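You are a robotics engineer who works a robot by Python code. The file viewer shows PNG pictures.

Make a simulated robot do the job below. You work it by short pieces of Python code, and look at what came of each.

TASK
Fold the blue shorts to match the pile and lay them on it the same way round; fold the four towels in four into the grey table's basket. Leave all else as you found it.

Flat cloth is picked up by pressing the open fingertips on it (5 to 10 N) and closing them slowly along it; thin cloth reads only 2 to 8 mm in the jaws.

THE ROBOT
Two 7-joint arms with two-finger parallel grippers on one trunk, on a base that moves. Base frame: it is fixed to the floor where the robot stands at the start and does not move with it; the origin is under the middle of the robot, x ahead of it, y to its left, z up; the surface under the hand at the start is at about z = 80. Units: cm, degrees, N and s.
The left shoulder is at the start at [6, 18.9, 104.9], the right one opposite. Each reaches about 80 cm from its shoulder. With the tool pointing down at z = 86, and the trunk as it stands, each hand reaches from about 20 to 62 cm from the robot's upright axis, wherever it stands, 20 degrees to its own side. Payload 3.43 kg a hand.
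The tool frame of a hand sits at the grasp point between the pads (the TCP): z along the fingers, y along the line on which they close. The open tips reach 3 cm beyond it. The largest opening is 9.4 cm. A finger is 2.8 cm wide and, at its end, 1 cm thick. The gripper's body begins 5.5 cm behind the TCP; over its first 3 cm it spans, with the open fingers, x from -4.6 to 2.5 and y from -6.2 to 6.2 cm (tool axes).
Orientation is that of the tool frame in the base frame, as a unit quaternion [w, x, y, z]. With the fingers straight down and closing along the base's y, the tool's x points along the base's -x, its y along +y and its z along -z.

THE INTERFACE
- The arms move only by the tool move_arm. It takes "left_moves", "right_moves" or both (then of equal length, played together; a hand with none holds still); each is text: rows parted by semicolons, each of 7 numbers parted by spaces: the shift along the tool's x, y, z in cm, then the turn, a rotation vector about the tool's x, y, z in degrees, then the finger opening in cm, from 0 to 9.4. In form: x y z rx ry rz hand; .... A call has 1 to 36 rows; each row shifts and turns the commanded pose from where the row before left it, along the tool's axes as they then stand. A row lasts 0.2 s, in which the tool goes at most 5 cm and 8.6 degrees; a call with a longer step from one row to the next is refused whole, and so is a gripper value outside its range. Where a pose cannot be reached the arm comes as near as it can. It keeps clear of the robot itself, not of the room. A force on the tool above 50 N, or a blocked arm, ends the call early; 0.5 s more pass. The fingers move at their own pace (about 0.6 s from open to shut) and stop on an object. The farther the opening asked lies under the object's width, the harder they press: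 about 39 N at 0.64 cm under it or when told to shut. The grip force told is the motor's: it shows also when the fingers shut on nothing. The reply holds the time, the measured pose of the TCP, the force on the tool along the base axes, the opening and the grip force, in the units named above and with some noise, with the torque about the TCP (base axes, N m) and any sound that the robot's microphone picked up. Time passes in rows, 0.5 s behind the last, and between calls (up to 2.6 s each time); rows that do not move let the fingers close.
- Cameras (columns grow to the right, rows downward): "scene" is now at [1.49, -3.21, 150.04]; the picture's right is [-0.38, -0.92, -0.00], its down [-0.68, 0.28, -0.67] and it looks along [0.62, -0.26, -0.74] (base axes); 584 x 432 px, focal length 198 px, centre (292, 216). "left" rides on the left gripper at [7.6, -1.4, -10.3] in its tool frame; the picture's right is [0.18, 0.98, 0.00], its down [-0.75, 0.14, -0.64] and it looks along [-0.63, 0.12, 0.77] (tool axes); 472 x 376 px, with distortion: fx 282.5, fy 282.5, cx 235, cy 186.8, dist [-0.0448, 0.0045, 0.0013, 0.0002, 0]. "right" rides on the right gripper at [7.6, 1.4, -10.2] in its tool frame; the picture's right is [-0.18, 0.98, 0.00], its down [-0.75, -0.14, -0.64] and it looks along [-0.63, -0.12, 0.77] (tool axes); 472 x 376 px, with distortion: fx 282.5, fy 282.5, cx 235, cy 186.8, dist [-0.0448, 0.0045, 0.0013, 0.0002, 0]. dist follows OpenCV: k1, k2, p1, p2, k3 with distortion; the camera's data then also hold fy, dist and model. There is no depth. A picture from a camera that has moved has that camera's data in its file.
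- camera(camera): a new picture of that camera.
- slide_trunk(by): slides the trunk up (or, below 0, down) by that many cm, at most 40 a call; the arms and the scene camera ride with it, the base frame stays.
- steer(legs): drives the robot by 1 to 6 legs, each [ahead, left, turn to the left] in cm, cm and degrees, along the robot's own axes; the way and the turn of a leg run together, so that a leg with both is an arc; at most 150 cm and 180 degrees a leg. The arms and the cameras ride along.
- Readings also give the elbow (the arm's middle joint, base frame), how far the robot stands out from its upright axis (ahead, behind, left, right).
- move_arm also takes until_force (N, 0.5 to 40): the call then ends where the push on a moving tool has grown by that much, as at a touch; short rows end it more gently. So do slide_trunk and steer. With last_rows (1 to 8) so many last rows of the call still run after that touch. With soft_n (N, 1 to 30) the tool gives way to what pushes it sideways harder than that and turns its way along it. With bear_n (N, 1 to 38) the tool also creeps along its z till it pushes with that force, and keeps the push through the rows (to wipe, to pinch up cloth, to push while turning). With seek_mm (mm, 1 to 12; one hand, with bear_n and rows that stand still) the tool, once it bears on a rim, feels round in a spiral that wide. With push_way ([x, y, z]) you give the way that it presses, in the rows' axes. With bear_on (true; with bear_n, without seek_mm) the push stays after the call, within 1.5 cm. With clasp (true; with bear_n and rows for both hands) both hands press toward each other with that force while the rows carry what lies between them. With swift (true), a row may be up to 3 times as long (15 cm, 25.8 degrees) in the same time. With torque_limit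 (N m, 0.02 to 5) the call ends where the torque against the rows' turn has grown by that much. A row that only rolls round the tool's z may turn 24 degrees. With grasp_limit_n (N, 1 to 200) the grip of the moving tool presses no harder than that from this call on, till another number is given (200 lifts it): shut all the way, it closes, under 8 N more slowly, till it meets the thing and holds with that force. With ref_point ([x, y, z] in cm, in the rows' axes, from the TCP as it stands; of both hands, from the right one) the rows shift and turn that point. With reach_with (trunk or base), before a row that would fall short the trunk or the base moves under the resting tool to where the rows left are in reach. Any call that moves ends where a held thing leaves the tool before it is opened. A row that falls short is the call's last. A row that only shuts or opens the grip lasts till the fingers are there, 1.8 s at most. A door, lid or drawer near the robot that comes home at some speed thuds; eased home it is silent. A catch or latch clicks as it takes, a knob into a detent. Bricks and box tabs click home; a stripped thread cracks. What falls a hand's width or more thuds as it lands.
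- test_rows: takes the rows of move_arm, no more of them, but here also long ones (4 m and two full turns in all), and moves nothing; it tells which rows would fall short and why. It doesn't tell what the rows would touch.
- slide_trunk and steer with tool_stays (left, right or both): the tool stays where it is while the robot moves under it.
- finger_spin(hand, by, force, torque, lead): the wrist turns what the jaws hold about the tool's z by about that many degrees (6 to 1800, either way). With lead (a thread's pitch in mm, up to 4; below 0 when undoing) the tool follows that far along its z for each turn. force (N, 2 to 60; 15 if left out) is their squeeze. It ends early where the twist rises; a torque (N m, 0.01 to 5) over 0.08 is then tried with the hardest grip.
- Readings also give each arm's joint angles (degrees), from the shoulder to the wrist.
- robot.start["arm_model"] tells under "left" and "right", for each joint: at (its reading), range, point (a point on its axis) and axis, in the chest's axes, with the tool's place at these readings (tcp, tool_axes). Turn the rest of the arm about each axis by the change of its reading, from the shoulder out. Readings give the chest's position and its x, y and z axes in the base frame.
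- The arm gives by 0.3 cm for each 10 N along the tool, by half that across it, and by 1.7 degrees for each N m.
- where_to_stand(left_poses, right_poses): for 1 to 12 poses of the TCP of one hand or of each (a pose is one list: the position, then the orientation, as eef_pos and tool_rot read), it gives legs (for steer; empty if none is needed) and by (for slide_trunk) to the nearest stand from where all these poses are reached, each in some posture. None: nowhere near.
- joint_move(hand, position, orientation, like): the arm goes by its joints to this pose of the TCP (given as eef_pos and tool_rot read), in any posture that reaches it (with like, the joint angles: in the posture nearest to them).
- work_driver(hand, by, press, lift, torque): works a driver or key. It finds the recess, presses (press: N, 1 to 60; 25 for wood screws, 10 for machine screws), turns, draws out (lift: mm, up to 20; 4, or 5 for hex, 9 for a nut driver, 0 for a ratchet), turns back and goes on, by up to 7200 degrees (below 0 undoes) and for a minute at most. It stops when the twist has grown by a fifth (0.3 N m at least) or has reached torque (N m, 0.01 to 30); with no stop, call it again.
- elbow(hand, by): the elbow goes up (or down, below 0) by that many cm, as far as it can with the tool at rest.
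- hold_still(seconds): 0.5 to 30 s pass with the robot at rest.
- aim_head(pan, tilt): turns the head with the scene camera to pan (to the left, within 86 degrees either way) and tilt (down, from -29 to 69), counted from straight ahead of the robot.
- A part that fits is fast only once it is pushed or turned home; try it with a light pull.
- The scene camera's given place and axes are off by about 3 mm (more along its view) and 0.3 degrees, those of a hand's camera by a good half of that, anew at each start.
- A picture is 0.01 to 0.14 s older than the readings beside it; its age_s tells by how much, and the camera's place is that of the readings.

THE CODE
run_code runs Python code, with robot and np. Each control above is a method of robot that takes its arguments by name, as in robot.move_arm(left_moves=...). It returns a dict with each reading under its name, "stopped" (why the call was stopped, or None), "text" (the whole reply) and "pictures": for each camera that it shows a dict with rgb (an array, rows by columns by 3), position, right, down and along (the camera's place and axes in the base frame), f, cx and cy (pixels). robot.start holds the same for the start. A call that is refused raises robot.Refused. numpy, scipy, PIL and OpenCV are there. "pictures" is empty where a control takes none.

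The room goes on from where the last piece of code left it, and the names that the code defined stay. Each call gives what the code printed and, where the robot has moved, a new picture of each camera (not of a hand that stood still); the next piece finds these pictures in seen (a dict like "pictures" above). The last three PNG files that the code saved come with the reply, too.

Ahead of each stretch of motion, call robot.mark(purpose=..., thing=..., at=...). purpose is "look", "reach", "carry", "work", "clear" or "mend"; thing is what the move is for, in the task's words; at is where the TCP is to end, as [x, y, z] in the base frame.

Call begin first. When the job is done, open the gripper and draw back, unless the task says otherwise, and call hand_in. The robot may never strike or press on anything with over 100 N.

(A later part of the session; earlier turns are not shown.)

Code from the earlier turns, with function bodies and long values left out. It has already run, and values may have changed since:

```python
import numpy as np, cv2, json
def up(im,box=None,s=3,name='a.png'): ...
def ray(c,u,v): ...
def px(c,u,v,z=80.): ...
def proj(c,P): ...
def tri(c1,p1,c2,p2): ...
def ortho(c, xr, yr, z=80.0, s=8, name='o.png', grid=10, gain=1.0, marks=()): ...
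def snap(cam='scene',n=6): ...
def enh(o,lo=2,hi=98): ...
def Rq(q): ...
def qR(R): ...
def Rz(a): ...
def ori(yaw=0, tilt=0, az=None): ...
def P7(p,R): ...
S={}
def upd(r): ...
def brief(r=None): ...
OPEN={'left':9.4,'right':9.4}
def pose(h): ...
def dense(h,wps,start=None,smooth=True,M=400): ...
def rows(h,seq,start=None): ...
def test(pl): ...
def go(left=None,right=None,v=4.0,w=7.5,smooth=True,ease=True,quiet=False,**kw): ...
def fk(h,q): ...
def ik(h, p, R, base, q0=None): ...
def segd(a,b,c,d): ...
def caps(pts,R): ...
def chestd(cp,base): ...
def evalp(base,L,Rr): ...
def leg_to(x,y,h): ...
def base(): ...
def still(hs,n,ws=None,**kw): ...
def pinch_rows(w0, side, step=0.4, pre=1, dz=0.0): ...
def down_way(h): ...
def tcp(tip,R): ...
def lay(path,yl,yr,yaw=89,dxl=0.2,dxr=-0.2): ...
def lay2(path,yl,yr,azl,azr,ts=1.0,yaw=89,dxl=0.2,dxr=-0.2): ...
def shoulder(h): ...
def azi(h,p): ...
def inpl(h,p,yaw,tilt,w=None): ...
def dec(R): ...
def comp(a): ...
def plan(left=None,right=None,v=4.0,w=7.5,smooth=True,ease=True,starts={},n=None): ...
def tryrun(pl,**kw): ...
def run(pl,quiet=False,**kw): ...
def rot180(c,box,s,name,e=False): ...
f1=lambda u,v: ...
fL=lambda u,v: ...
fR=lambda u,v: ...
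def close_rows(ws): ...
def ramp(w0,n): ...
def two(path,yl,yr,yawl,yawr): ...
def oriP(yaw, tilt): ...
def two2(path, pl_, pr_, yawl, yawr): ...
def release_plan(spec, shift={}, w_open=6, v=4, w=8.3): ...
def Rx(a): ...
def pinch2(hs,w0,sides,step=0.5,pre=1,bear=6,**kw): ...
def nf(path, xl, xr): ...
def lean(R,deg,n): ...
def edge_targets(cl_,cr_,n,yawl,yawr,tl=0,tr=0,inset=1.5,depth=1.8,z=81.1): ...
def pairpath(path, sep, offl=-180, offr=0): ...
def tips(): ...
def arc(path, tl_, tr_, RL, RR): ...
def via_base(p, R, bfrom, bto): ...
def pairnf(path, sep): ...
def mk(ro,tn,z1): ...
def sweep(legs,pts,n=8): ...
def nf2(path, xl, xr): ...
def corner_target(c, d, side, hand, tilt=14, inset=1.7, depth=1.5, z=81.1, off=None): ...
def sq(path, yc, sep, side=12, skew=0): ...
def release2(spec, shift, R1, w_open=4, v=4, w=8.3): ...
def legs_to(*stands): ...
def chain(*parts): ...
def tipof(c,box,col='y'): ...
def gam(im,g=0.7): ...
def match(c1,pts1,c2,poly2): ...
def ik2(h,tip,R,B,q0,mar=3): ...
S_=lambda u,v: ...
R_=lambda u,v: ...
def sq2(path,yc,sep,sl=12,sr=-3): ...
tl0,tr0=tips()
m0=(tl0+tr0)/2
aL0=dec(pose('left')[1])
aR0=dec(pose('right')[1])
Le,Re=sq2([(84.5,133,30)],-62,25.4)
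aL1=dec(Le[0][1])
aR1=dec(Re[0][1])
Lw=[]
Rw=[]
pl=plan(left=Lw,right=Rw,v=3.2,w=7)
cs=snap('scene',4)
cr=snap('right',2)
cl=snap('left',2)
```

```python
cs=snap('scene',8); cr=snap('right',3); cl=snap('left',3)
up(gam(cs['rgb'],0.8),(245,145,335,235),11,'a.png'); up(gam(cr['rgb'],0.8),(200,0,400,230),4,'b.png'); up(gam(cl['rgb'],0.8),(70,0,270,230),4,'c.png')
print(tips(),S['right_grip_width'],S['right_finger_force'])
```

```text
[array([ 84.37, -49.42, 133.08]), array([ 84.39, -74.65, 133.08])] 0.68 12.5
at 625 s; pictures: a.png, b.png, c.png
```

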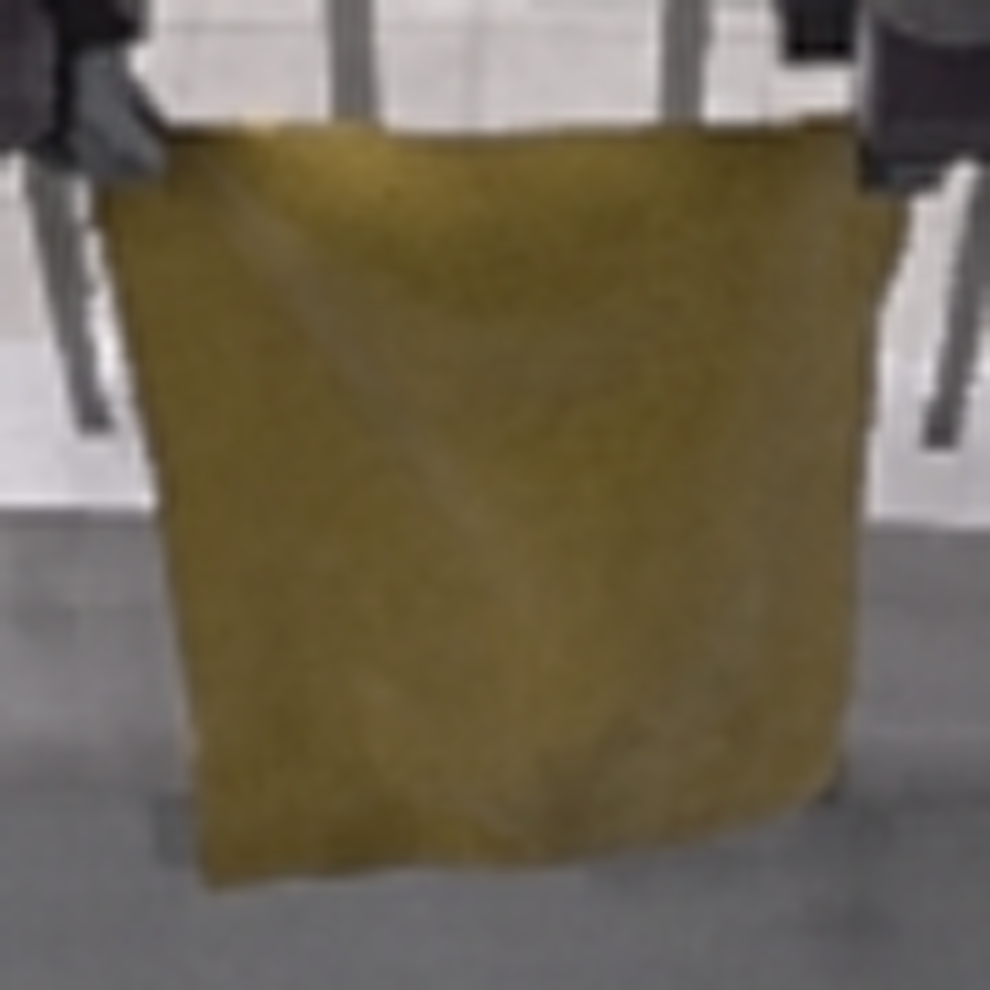

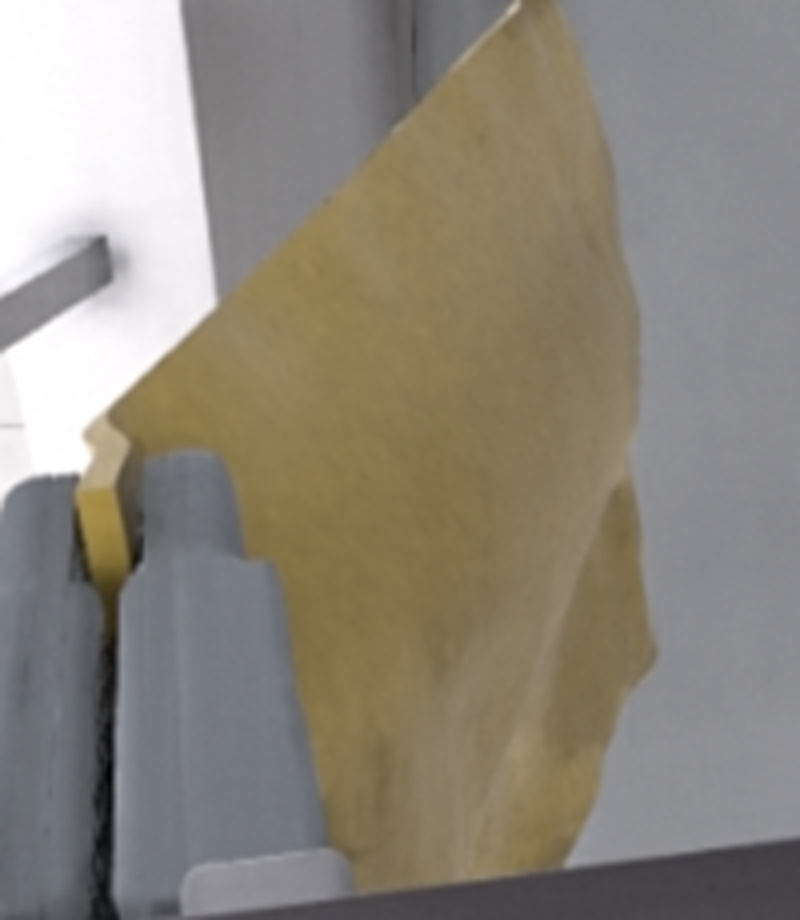

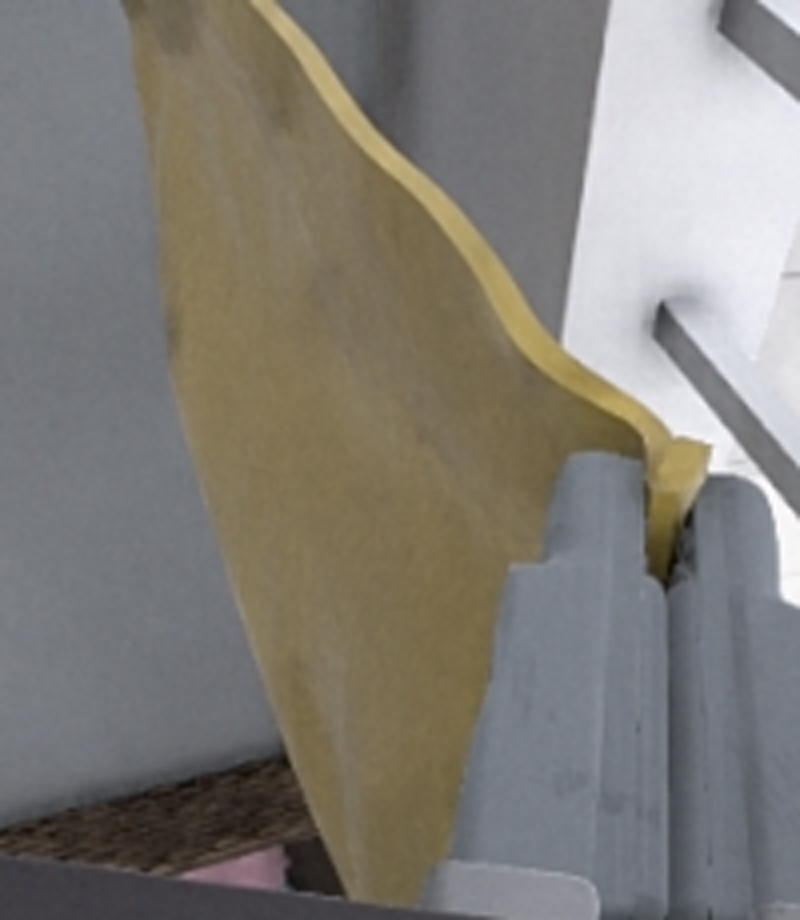

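```python
R_=lambda u,v:(200+u/4-0.375,v/4-0.375); S_=lambda u,v:(245+u/11-0.45,145+v/11-0.45)
print(tri(cs,S_(205,890),cr,R_(657,655)))
Hb=match(cr,[R_(*p) for p in[(645,580),(633,470),(638,330),(615,200),(590,90),(560,10)]],cs,[S_(*p) for p in[(205,890),(320,878),(430,868),(540,866),(650,852),(750,832),(840,795)]])
for uv in ((215,890),(430,868),(650,852),(835,797)):
    print(px(cs,*S_(*uv),93.5))
```

```text
(array([ 83.55, -47.46,  93.16]), np.float64(0.44089678880035615))
[360.9 144.6] [ 84.25 -51.95  93.33] 0.03 0.88
[357.9 117.1] [ 85.28 -57.25  92.7 ] 0.01 1.93
[359.1  82.1] [ 85.4  -63.83  92.99] 0.03 3.21
[353.4  49.6] [ 86.72 -68.97  92.38] 0.02 4.21
[347.1  22.1] [ 87.89 -73.12  92.26] 0.02 5.08
[339.6   2.1] [ 88.91 -76.13  92.96] 0.02 5.78
[ 83.52 -47.82  93.5 ]
[ 84.75 -57.66  93.5 ]
[ 85.65 -67.88  93.5 ]
[ 88.86 -76.78  93.5 ]
at 625 s; pictures: none, as the robot has not moved
```

```python
robot.mark(purpose='carry',thing='yellow towel (lower to the table)',at=[83.,-74.5,124.4])
upd(robot.slide_trunk(by=-11.2)); brief(); print(tips())
path=[(82.5,119.7,28),(77,117.3,25),(72,114.5,21),(64,107.5,11),(56.8,100,2),(55.3,97.3,0)]
L,Rr=sq2(path,-62,25.9,14,0)
pl=plan(left=[(p,R,0) for p,R in L],right=[(p,R,0) for p,R in Rr],v=3.4)
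print(len(pl['left']),test(pl))
for h in pl:
    q=np.array(S[h+'_joint angles'])
    for p,R,w in pl[h][2::3]+pl[h][-1:]:
        q,e,_=ik(h,p,R,base(),q); print(h,np.round(q),round(e,2))
cs=snap('scene',4); up(gam(cs['rgb'],0.8),(245,145,335,235),11,'a.png')
```

```text
t 626.9 stopped: None base [23.64, -61.8, -0.1] chest z 119.58
  left [ 82.88 -48.82 124.47] z-axis [ 0.49 -0.21 -0.85] y-axis [ 0.86 -0.    0.5 ] F [1.4, -1.2, -0.2] w 0.43 gf 38.8 q [-2.0, 22.5, 2.1, 84.1, 16.5, 41.9, -100.6]
  right [ 82.84 -74.47 124.53] z-axis [ 0.5  -0.06 -0.86] y-axis [-0.87 -0.   -0.5 ] F [0.8, 1.4, -0.6] w 0.68 gf 12.5 q [-10.1, 22.5, 3.6, 81.0, -11.7, 44.1, -73.0]
  >> stops so far: 1
[array([ 84.35, -49.44, 121.93]), array([ 84.34, -74.64, 121.94])]
13 every row is in reach
left [  -1.   14.    8.   98.   23.   37. -108.] 0.0
left [  -1.    5.   13.  113.   26.   33. -111.] 0.0
left [  -1.    4.   19.  122.   30.   29. -115.] 0.0
left [  -1.    5.   32.  124.   40.   22. -126.] 0.0
left [  -1.    5.   36.  123.   43.   21. -129.] 0.0
right [ -9.  13.   9.  96.  -6.  37. -78.] 0.0
right [-10.   5.  14. 111.  -6.  33. -76.] 0.0
right [-11.   3.  19. 120.  -3.  28. -76.] 0.0
right [-13.   7.  27. 126.  -0.  19. -77.] 0.0
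right [-13.   9.  29. 126.   0.  16. -78.] 0.0
at 627 s; pictures: scene, right, left, a.png
```

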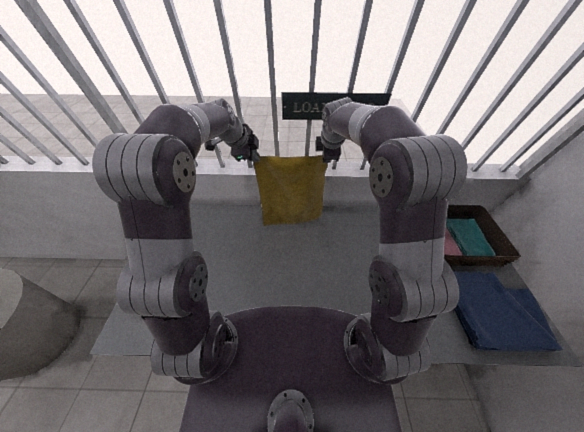

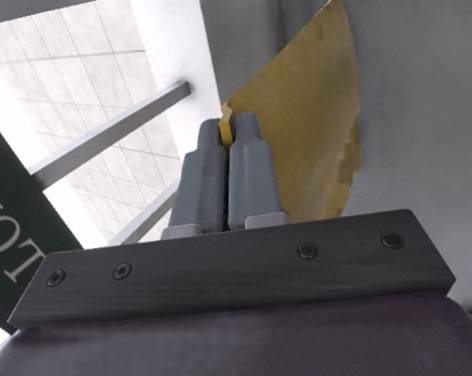

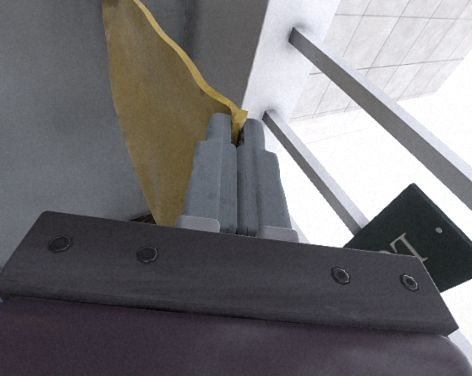

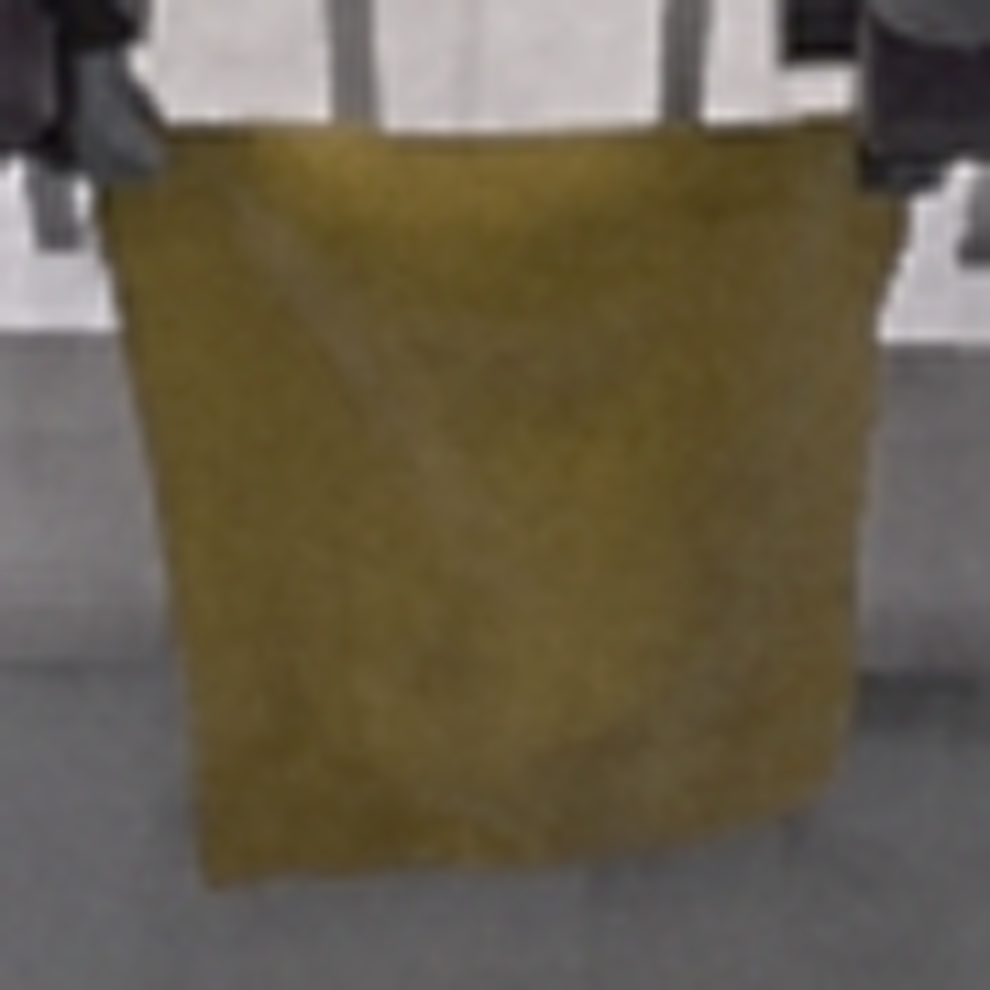

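```python
pl=plan(left=[(p,R,0) for p,R in L],right=[(p,R,0) for p,R in Rr],v=3.6)
robot.mark(purpose='work',thing='yellow towel (first fold: lay lower half)',at=[float(x) for x in pl['right'][-1][0]])
run(pl)
cs=snap('scene',8); cr=snap('right',2); cl=snap('left',2)
ortho(cs,(45,98),(-90,-35),80.5,14,'a.png',5,1.6); up(gam(cr['rgb'],0.8),None,2,'b.png'); up(gam(cl['rgb'],0.8),None,2,'c.png'); print(tips())
```

```text
t 631.1 stopped: None base [23.64, -61.8, -0.1] chest z 119.59
  left [ 55.33 -48.33 100.17] z-axis [ 0.   -0.24 -0.97] y-axis [ 1.  0. -0.] F [0.7, -0.7, 0.4] w 0.43 gf 38.9 q [-0.7, 5.3, 35.5, 123.3, 43.0, 20.9, -130.0]
  right [ 55.46 -74.96 100.2 ] z-axis [ 0.01  0.   -1.  ] y-axis [-1.    0.   -0.01] F [-0.2, 1.0, -0.1] w 0.68 gf 11.9 q [-13.0, 8.4, 29.8, 125.1, -0.1, 16.2, -77.1]
  >> left joints allow a turn about the tool's z of: [60.0, -320.0]
  >> right joints allow a turn about the tool's z of: [250.0, -90.0]
  >> stops so far: 1
[array([ 55.33, -49.06,  97.26]), array([ 55.48, -74.96,  97.2 ])]
at 632 s; pictures: scene, right, left, a.png, b.png, c.png
```

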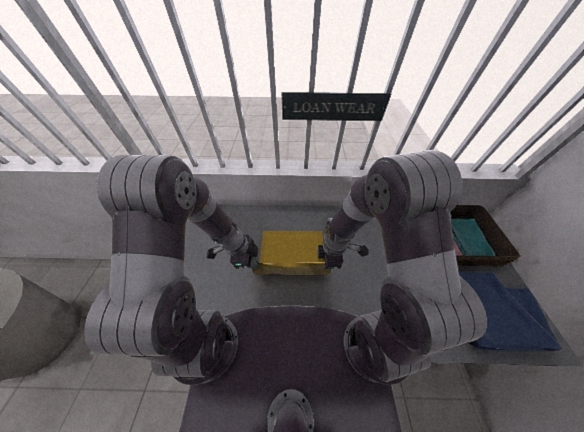

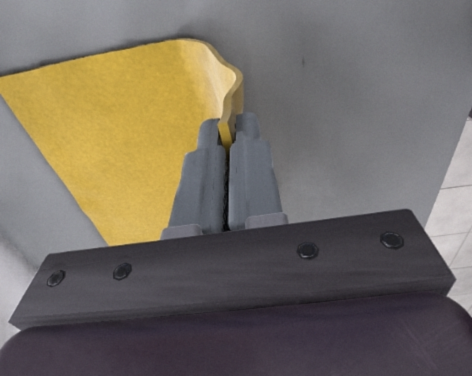

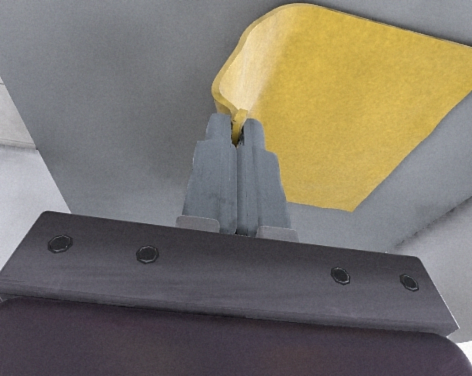

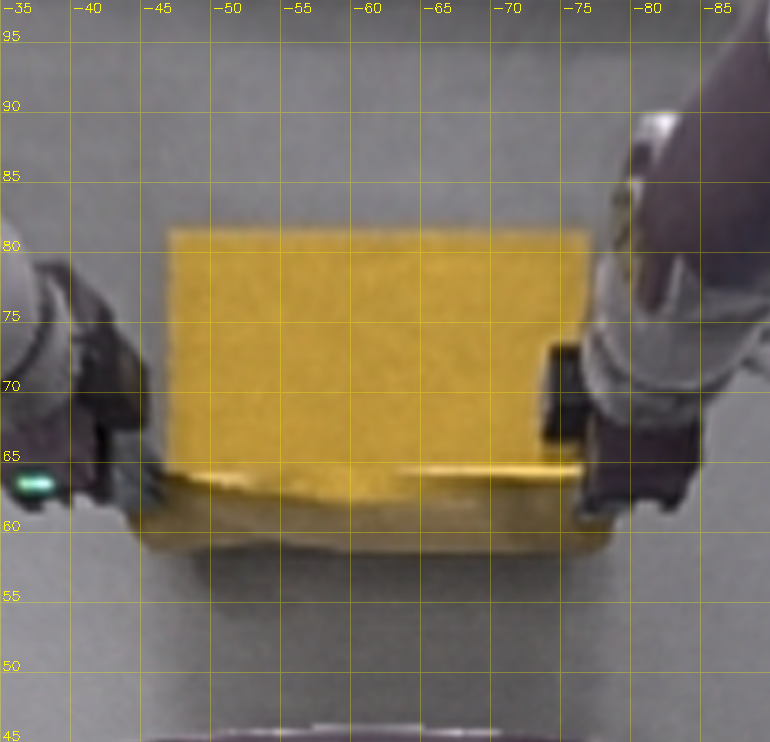

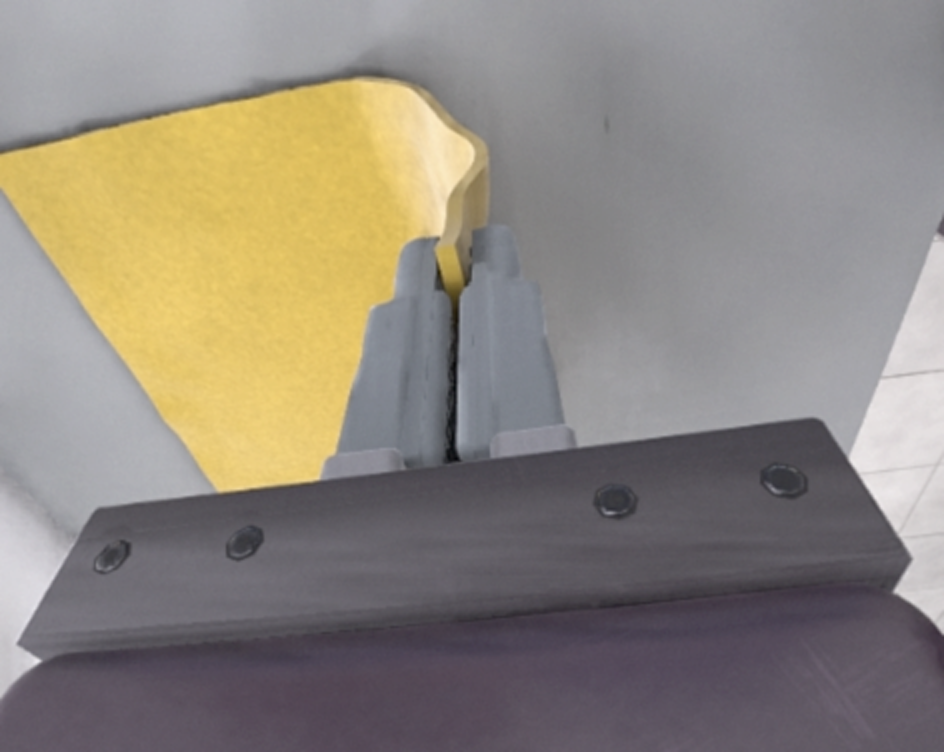

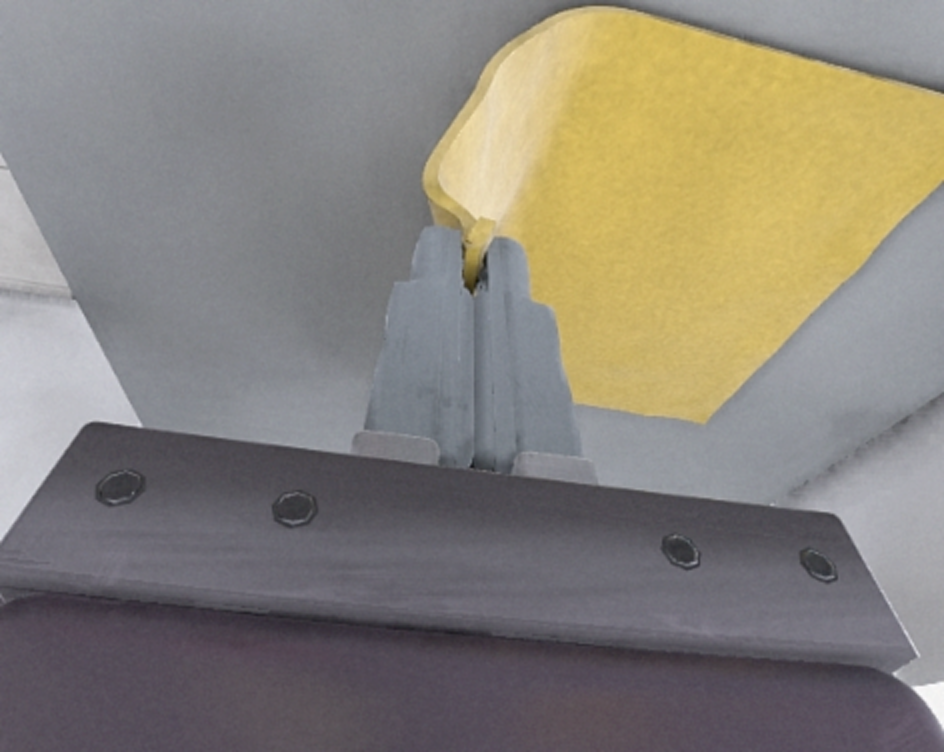

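```python
print('left cam: far right corner',px(cl,354,211,80.7),'left edge',px(cl,471,47,80.7),px(cl,330,6.5,80.7),'hem',px(cl,471,91,80.7),'right edge',px(cl,290,202,80.7))
print('right cam: right edge',px(cr,0,77,80.7),px(cr,160,41,80.7),'hem',px(cr,0,94,80.7),px(cr,108,245,80.7))
path=[(62,99.5,5),(69,97.5,10),(74.6,92.5,13),(77.4,86.5,9),(78.0,82.2,2)]
L,Rr=sq2(path,-62.05,26.0,14,0)
pl=plan(left=[(p,R,0) for p,R in L],right=[(p,R,0) for p,R in Rr],v=3.2)
print(len(pl['left']),test(pl))
```

```text
left cam: far right corner [ 81.9  -77.72  80.7 ] left edge [ 77.76 -47.48  80.7 ] [ 62.92 -47.15  80.7 ] hem [ 81.74 -51.69  80.7 ] right edge [ 69.74 -77.74  80.7 ]
right cam: right edge [ 80.7  -77.65  80.7 ] [ 62.46 -77.45  80.7 ] hem [ 82.03 -75.99  80.7 ] [ 82.34 -49.1   80.7 ]
12 every row is in reach
at 632 s; pictures: scene
```

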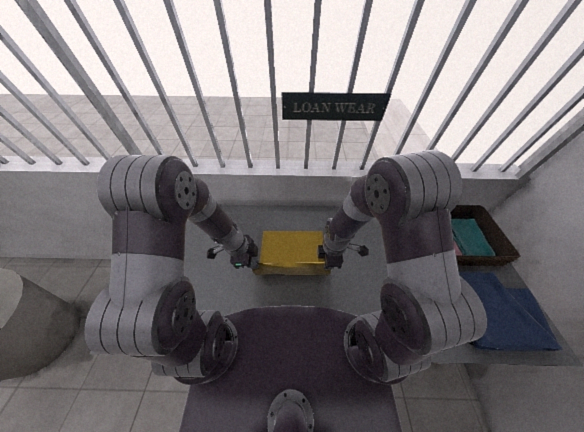

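```python
path=[(62,99.5,5,0,-62.1),(69,97.5,10,0,-62.3),(74.8,92.5,13,0,-62.45),(77.6,86.5,9,0,-62.55),(78.2,82.3,2,0,-62.55)]
L,Rr=sq2(path,-62.55,26.0,14,0)
pl=plan(left=[(p,R,0) for p,R in L],right=[(p,R,0) for p,R in Rr],v=3.2)
robot.mark(purpose='work',thing='yellow towel (first fold)',at=[float(x) for x in pl['right'][-1][0]])
tryrun(pl)
cs=snap('scene',8); cr=snap('right',2); cl=snap('left',2)
ortho(cs,(50,92),(-90,-35),81,16,'a.png',5,1.6); up(gam(cr['rgb'],0.8),None,2,'b.png'); up(gam(cl['rgb'],0.8),None,2,'c.png'); print(tips())
```

```text
t 634.7 stopped: None base [23.64, -61.8, -0.1] chest z 119.58
  left [ 78.15 -48.69  85.16] z-axis [ 0.03 -0.24 -0.97] y-axis [1.   0.   0.04] F [1.0, 0.0, 0.7] w 0.43 gf 39.3 q [-0.8, 62.3, 16.4, 70.6, 27.5, 31.1, -112.8]
  right [ 77.97 -75.43  85.15] z-axis [ 0.03 -0.   -1.  ] y-axis [-1.   -0.   -0.03] F [0.1, 0.7, 0.2] w 0.68 gf 11.8 q [-6.6, 61.3, 17.7, 68.8, -0.7, 30.4, -83.0]
  >> left joints allow a turn about the tool's z of: [60.0, -280.0]
  >> right joints allow a turn about the tool's z of: [250.0, -80.0]
  >> stops so far: 1
[array([ 78.25, -49.41,  82.25]), array([ 78.05, -75.44,  82.15])]
at 635 s; pictures: scene, right, left, a.png, b.png, c.png
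```

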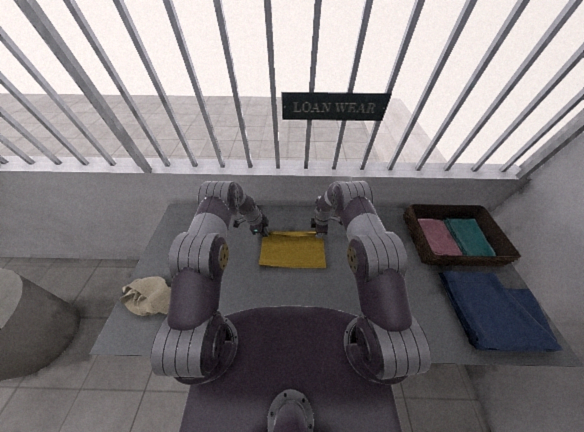

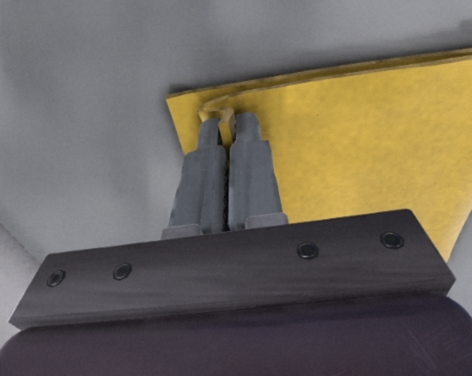

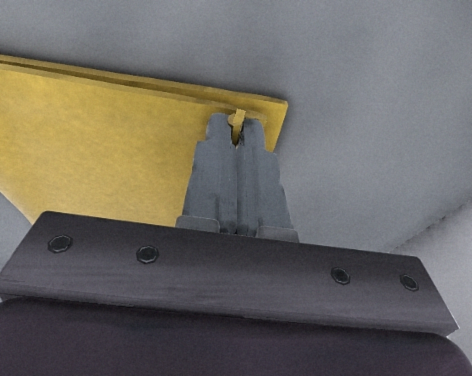

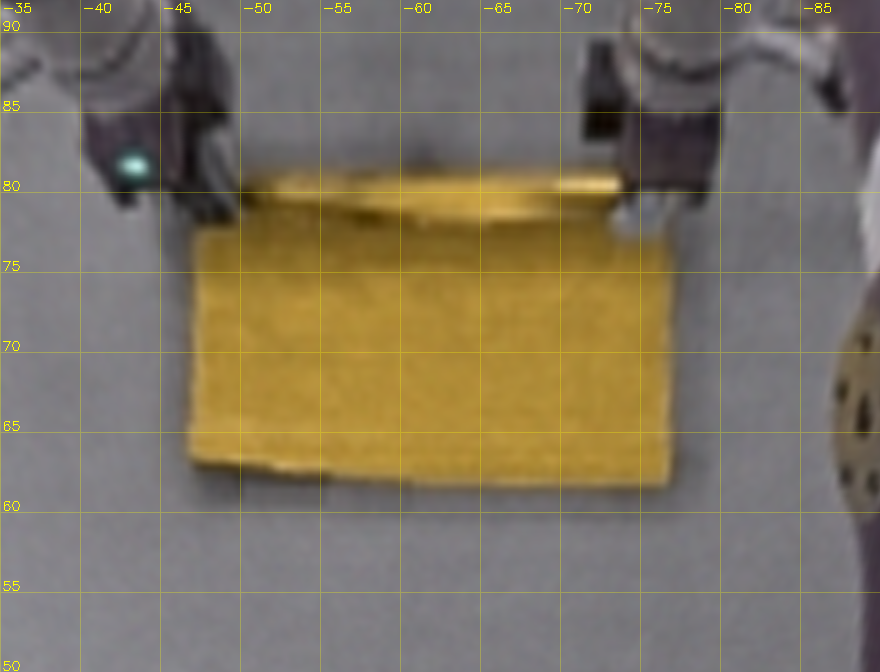

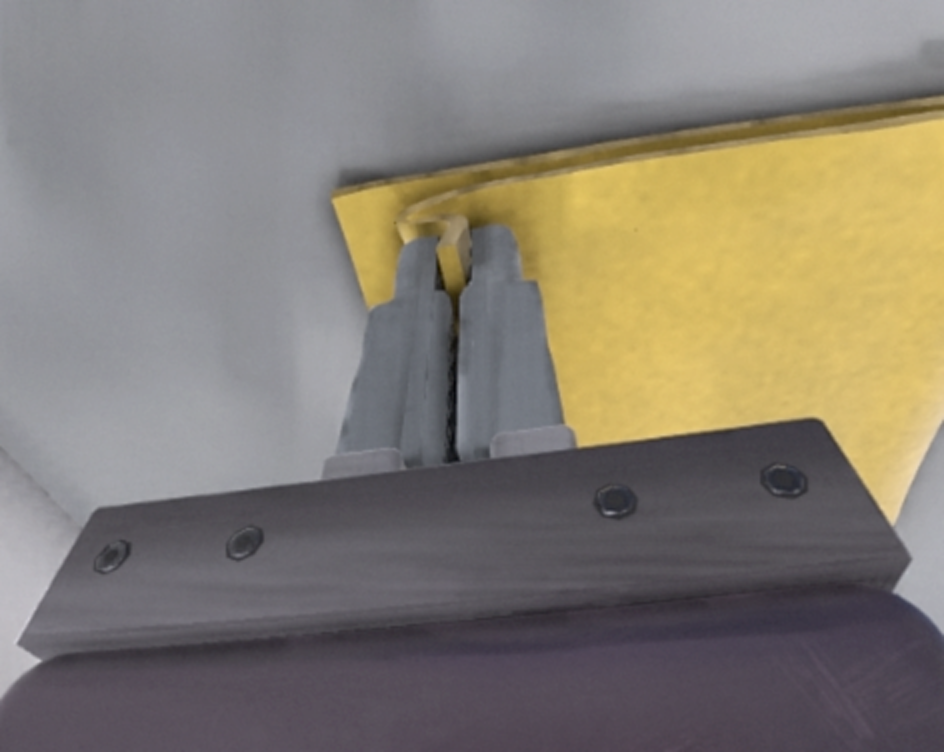

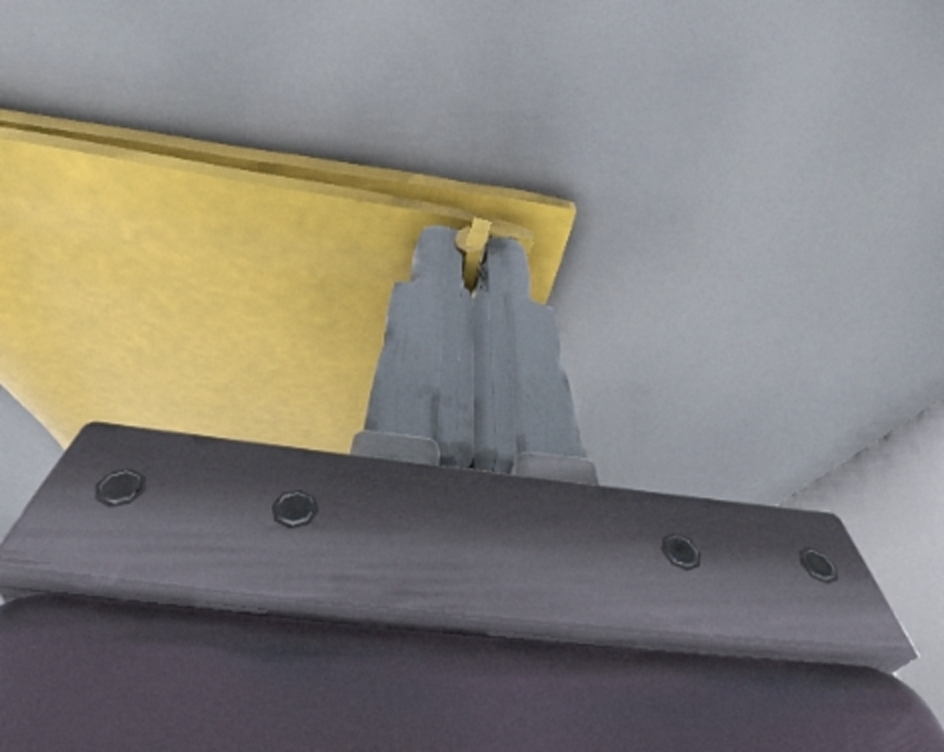

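```python
p1=[(76.8,86.5,2,0,-62.5),(70.5,93,2,0,-62.35),(63.2,96.8,0,0,-62.15)]
p2=[(67,95.3,4,-0.4,-62.25),(72,90.8,8,-0.7,-62.4),(76.3,86.3,8,-0.7,-62.55),(78.4,83.2,5,-0.4,-62.55)]
def W(path,sep=26.0,sl=14,sr=0):
    L,Rr=sq2(path,-62.55,sep,sl,sr); return dict(left=[(p,R,0) for p,R in L],right=[(p,R,0) for p,R in Rr])
pl=chain(dict(**W(p1),v=3.2),dict(**W(p2),v=2.8))
robot.mark(purpose='mend',thing='yellow towel (even up the first fold)',at=[float(x) for x in pl['right'][-1][0]])
tryrun(pl)
cs=snap('scene',8); cr=snap('right',2); cl=snap('left',2)
ortho(cs,(50,92),(-90,-35),81,16,'a.png',5,1.6); up(gam(cr['rgb'],0.8),None,2,'b.png'); up(gam(cl['rgb'],0.8),None,2,'c.png'); print(tips())
```

```text
t 638.6 stopped: None base [23.64, -61.8, -0.1] chest z 119.57
  left [ 77.84 -48.81  86.04] z-axis [ 0.08 -0.24 -0.97] y-axis [ 1.   -0.    0.08] F [1.0, -0.1, 0.2] w 0.43 gf 39.1 q [-1.0, 57.2, 21.6, 71.8, 31.0, 27.6, -117.0]
  right [ 78.3  -75.56  86.19] z-axis [ 0.09  0.   -1.  ] y-axis [-1.   -0.   -0.09] F [-0.1, 1.1, 0.0] w 0.68 gf 11.6 q [-6.4, 57.4, 20.4, 71.0, -0.8, 26.0, -83.1]
  >> left joints allow a turn about the tool's z of: [60.0, -290.0]
  >> right joints allow a turn about the tool's z of: [250.0, -90.0]
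  >> stops so far: 1
[array([ 78.08, -49.53,  83.14]), array([ 78.56, -75.55,  83.2 ])]
at 639 s; pictures: scene, right, left, a.png, b.png, c.png
```

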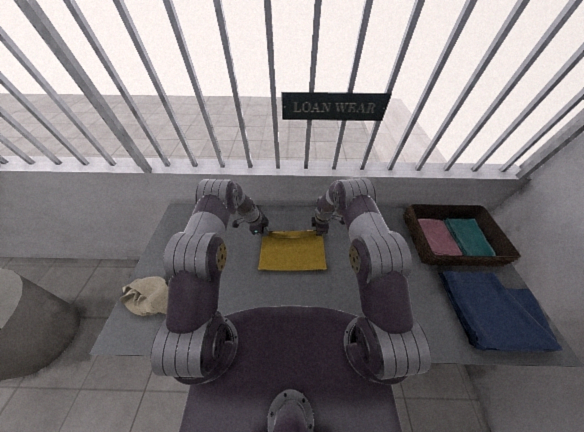

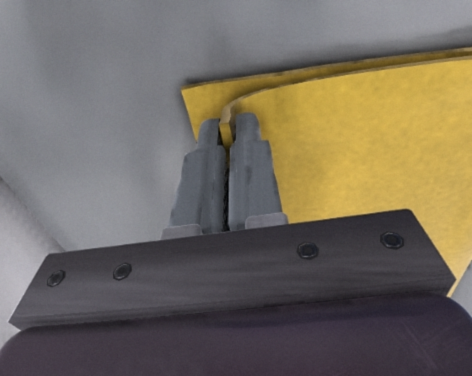

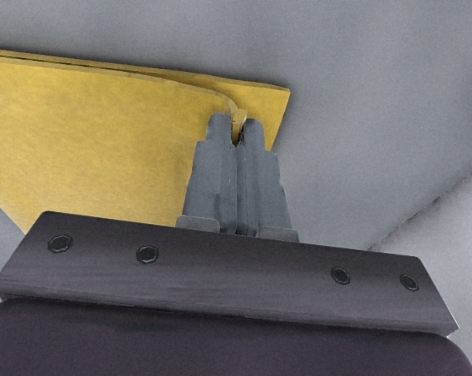

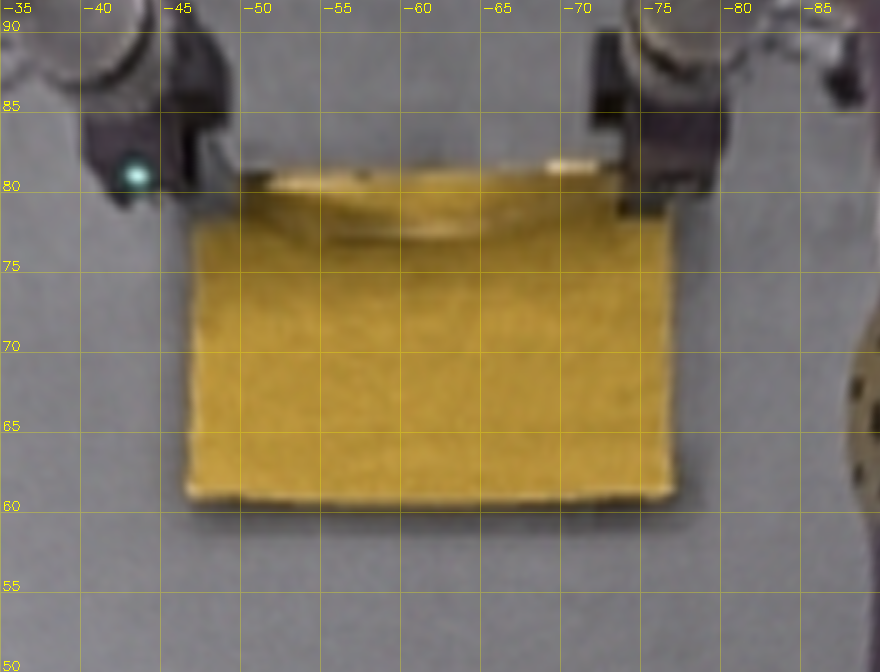

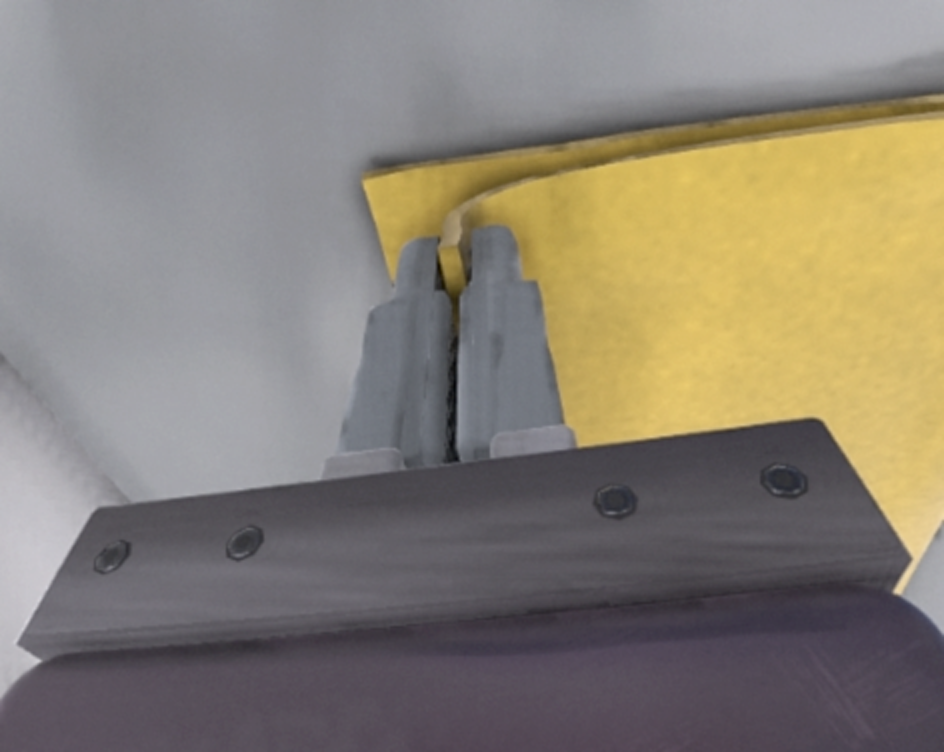

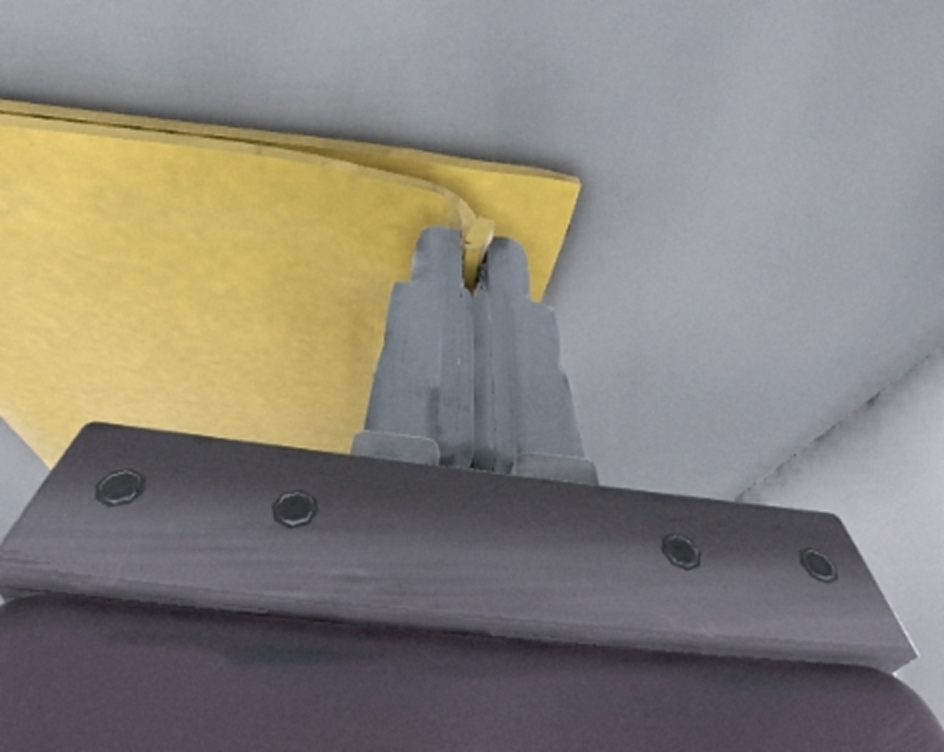

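```python
pl=plan(**W([(79.3,82.25,-18,0,-62.55)],26.3,14,0),v=1.0,w=6)
robot.mark(purpose='work',thing='yellow towel (first fold)',at=[float(x) for x in pl['right'][-1][0]])
tryrun(pl)
cs=snap('scene',6); cr=snap('right',2); cl=snap('left',2)
ortho(cs,(50,92),(-90,-35),81,16,'a.png',5,1.6); up(gam(cr['rgb'],0.8),None,2,'b.png'); up(gam(cl['rgb'],0.8),None,2,'c.png'); print(tips())
```

```text
left hand would fall short: row 4, 5 (row 4: joint 6 at its end (1 is at the shoulder); short by 0.5 cm and 5.0 degrees; the last pose is in reach with the trunk moved by -30.0 cm; with reach_with the robot looks for a place from which the rows are in reach)
right hand would fall short: row 4 (row 4: joint 6 at its end (1 is at the shoulder); short by 0.5 cm and 5.0 degrees; no clear posture reaches the last pose from here; it does with the base 10.0 cm ahead and 0.0 to the left; it does with the tool turned by [0.0, -15.0, 0.0] degrees about the base axes; with reach_with the robot looks for a place from which the rows are in reach)
[array([ 78.08, -49.53,  83.14]), array([ 78.56, -75.55,  83.2 ])]
at 639 s; pictures: scene, a.png, b.png, c.png
```

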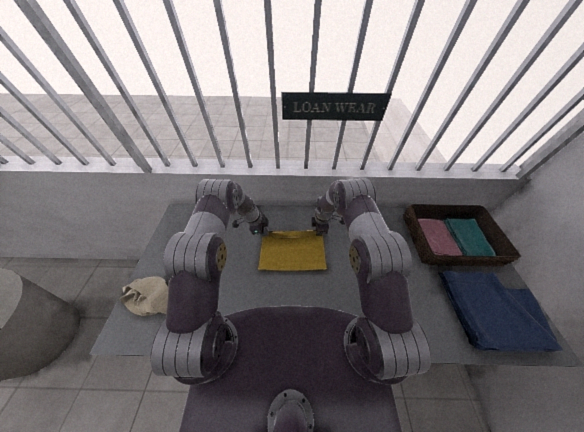

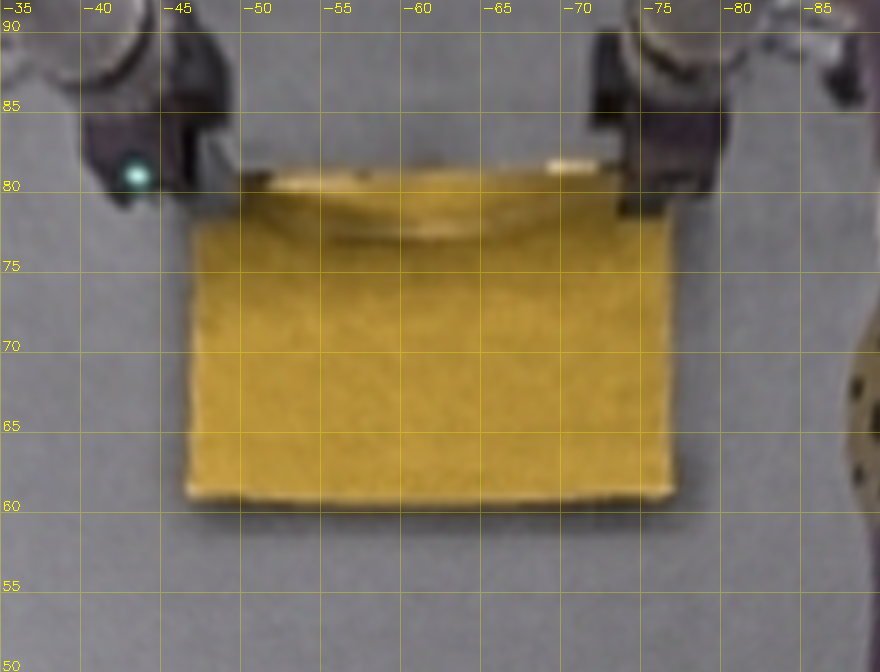

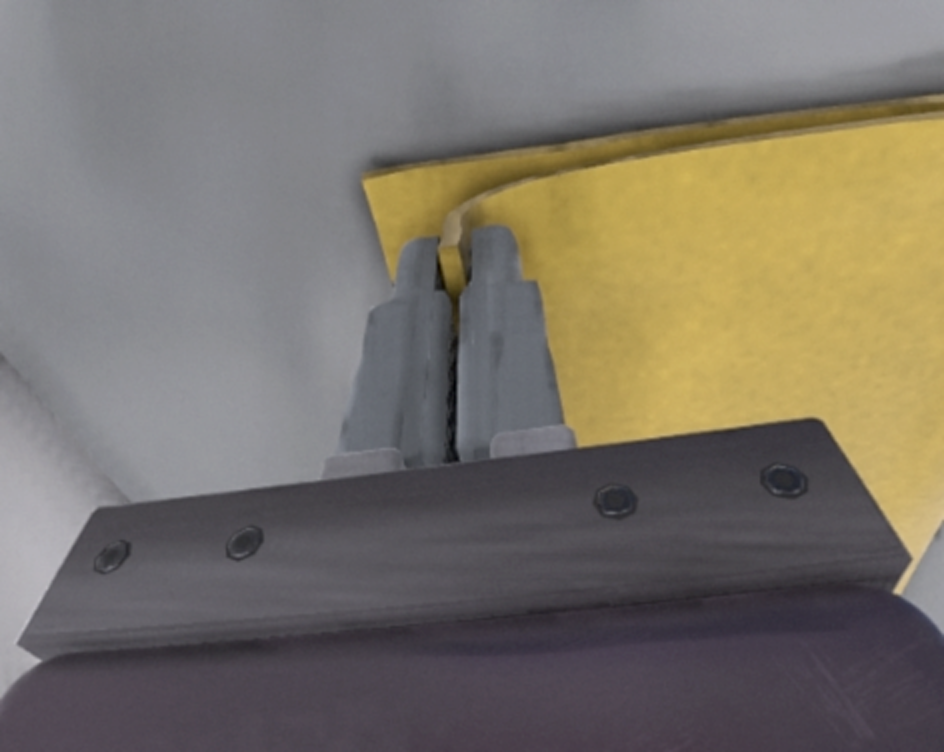

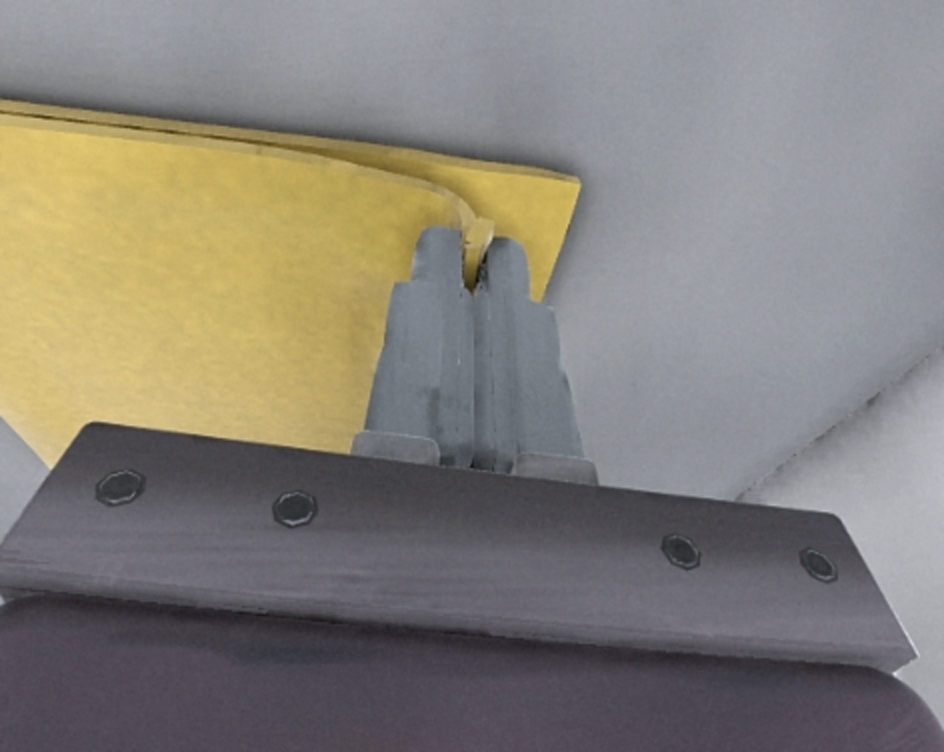

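```python
pl=plan(**W([(79.25,82.25,-9,0,-62.55)],26.6,14,0),v=1.0,w=6)
tryrun(pl)
cs=snap('scene',6); cr=snap('right',2); cl=snap('left',2)
ortho(cs,(50,92),(-90,-35),81,16,'a.png',5,1.6); up(gam(cr['rgb'],0.8),None,2,'b.png'); up(gam(cl['rgb'],0.8),None,2,'c.png'); print(tips())
```

```text
t 639.9 stopped: None base [23.64, -61.8, -0.1] chest z 119.57
  left [ 79.86 -48.62  85.13] z-axis [-0.15 -0.24 -0.96] y-axis [ 0.99 -0.   -0.15] F [0.8, -1.4, 0.1] w 0.43 gf 38.9 q [-0.6, 74.6, 8.4, 53.7, 17.8, 53.1, -100.3]
  right [ 79.83 -75.81  85.23] z-axis [-0.15  0.   -0.99] y-axis [-0.99 -0.    0.15] F [-0.4, 2.8, 0.1] w 0.68 gf 11.6 q [-5.4, 73.9, 9.1, 52.3, 1.2, 53.1, -85.7]
  >> left joints allow a turn about the tool's z of: [70.0, -270.0]
  >> right joints allow a turn about the tool's z of: [250.0, -80.0]
  >> stops so far: 1
[array([ 79.42, -49.35,  82.25]), array([ 79.38, -75.8 ,  82.26])]
at 640 s; pictures: scene, right, left, a.png, b.png, c.png
```

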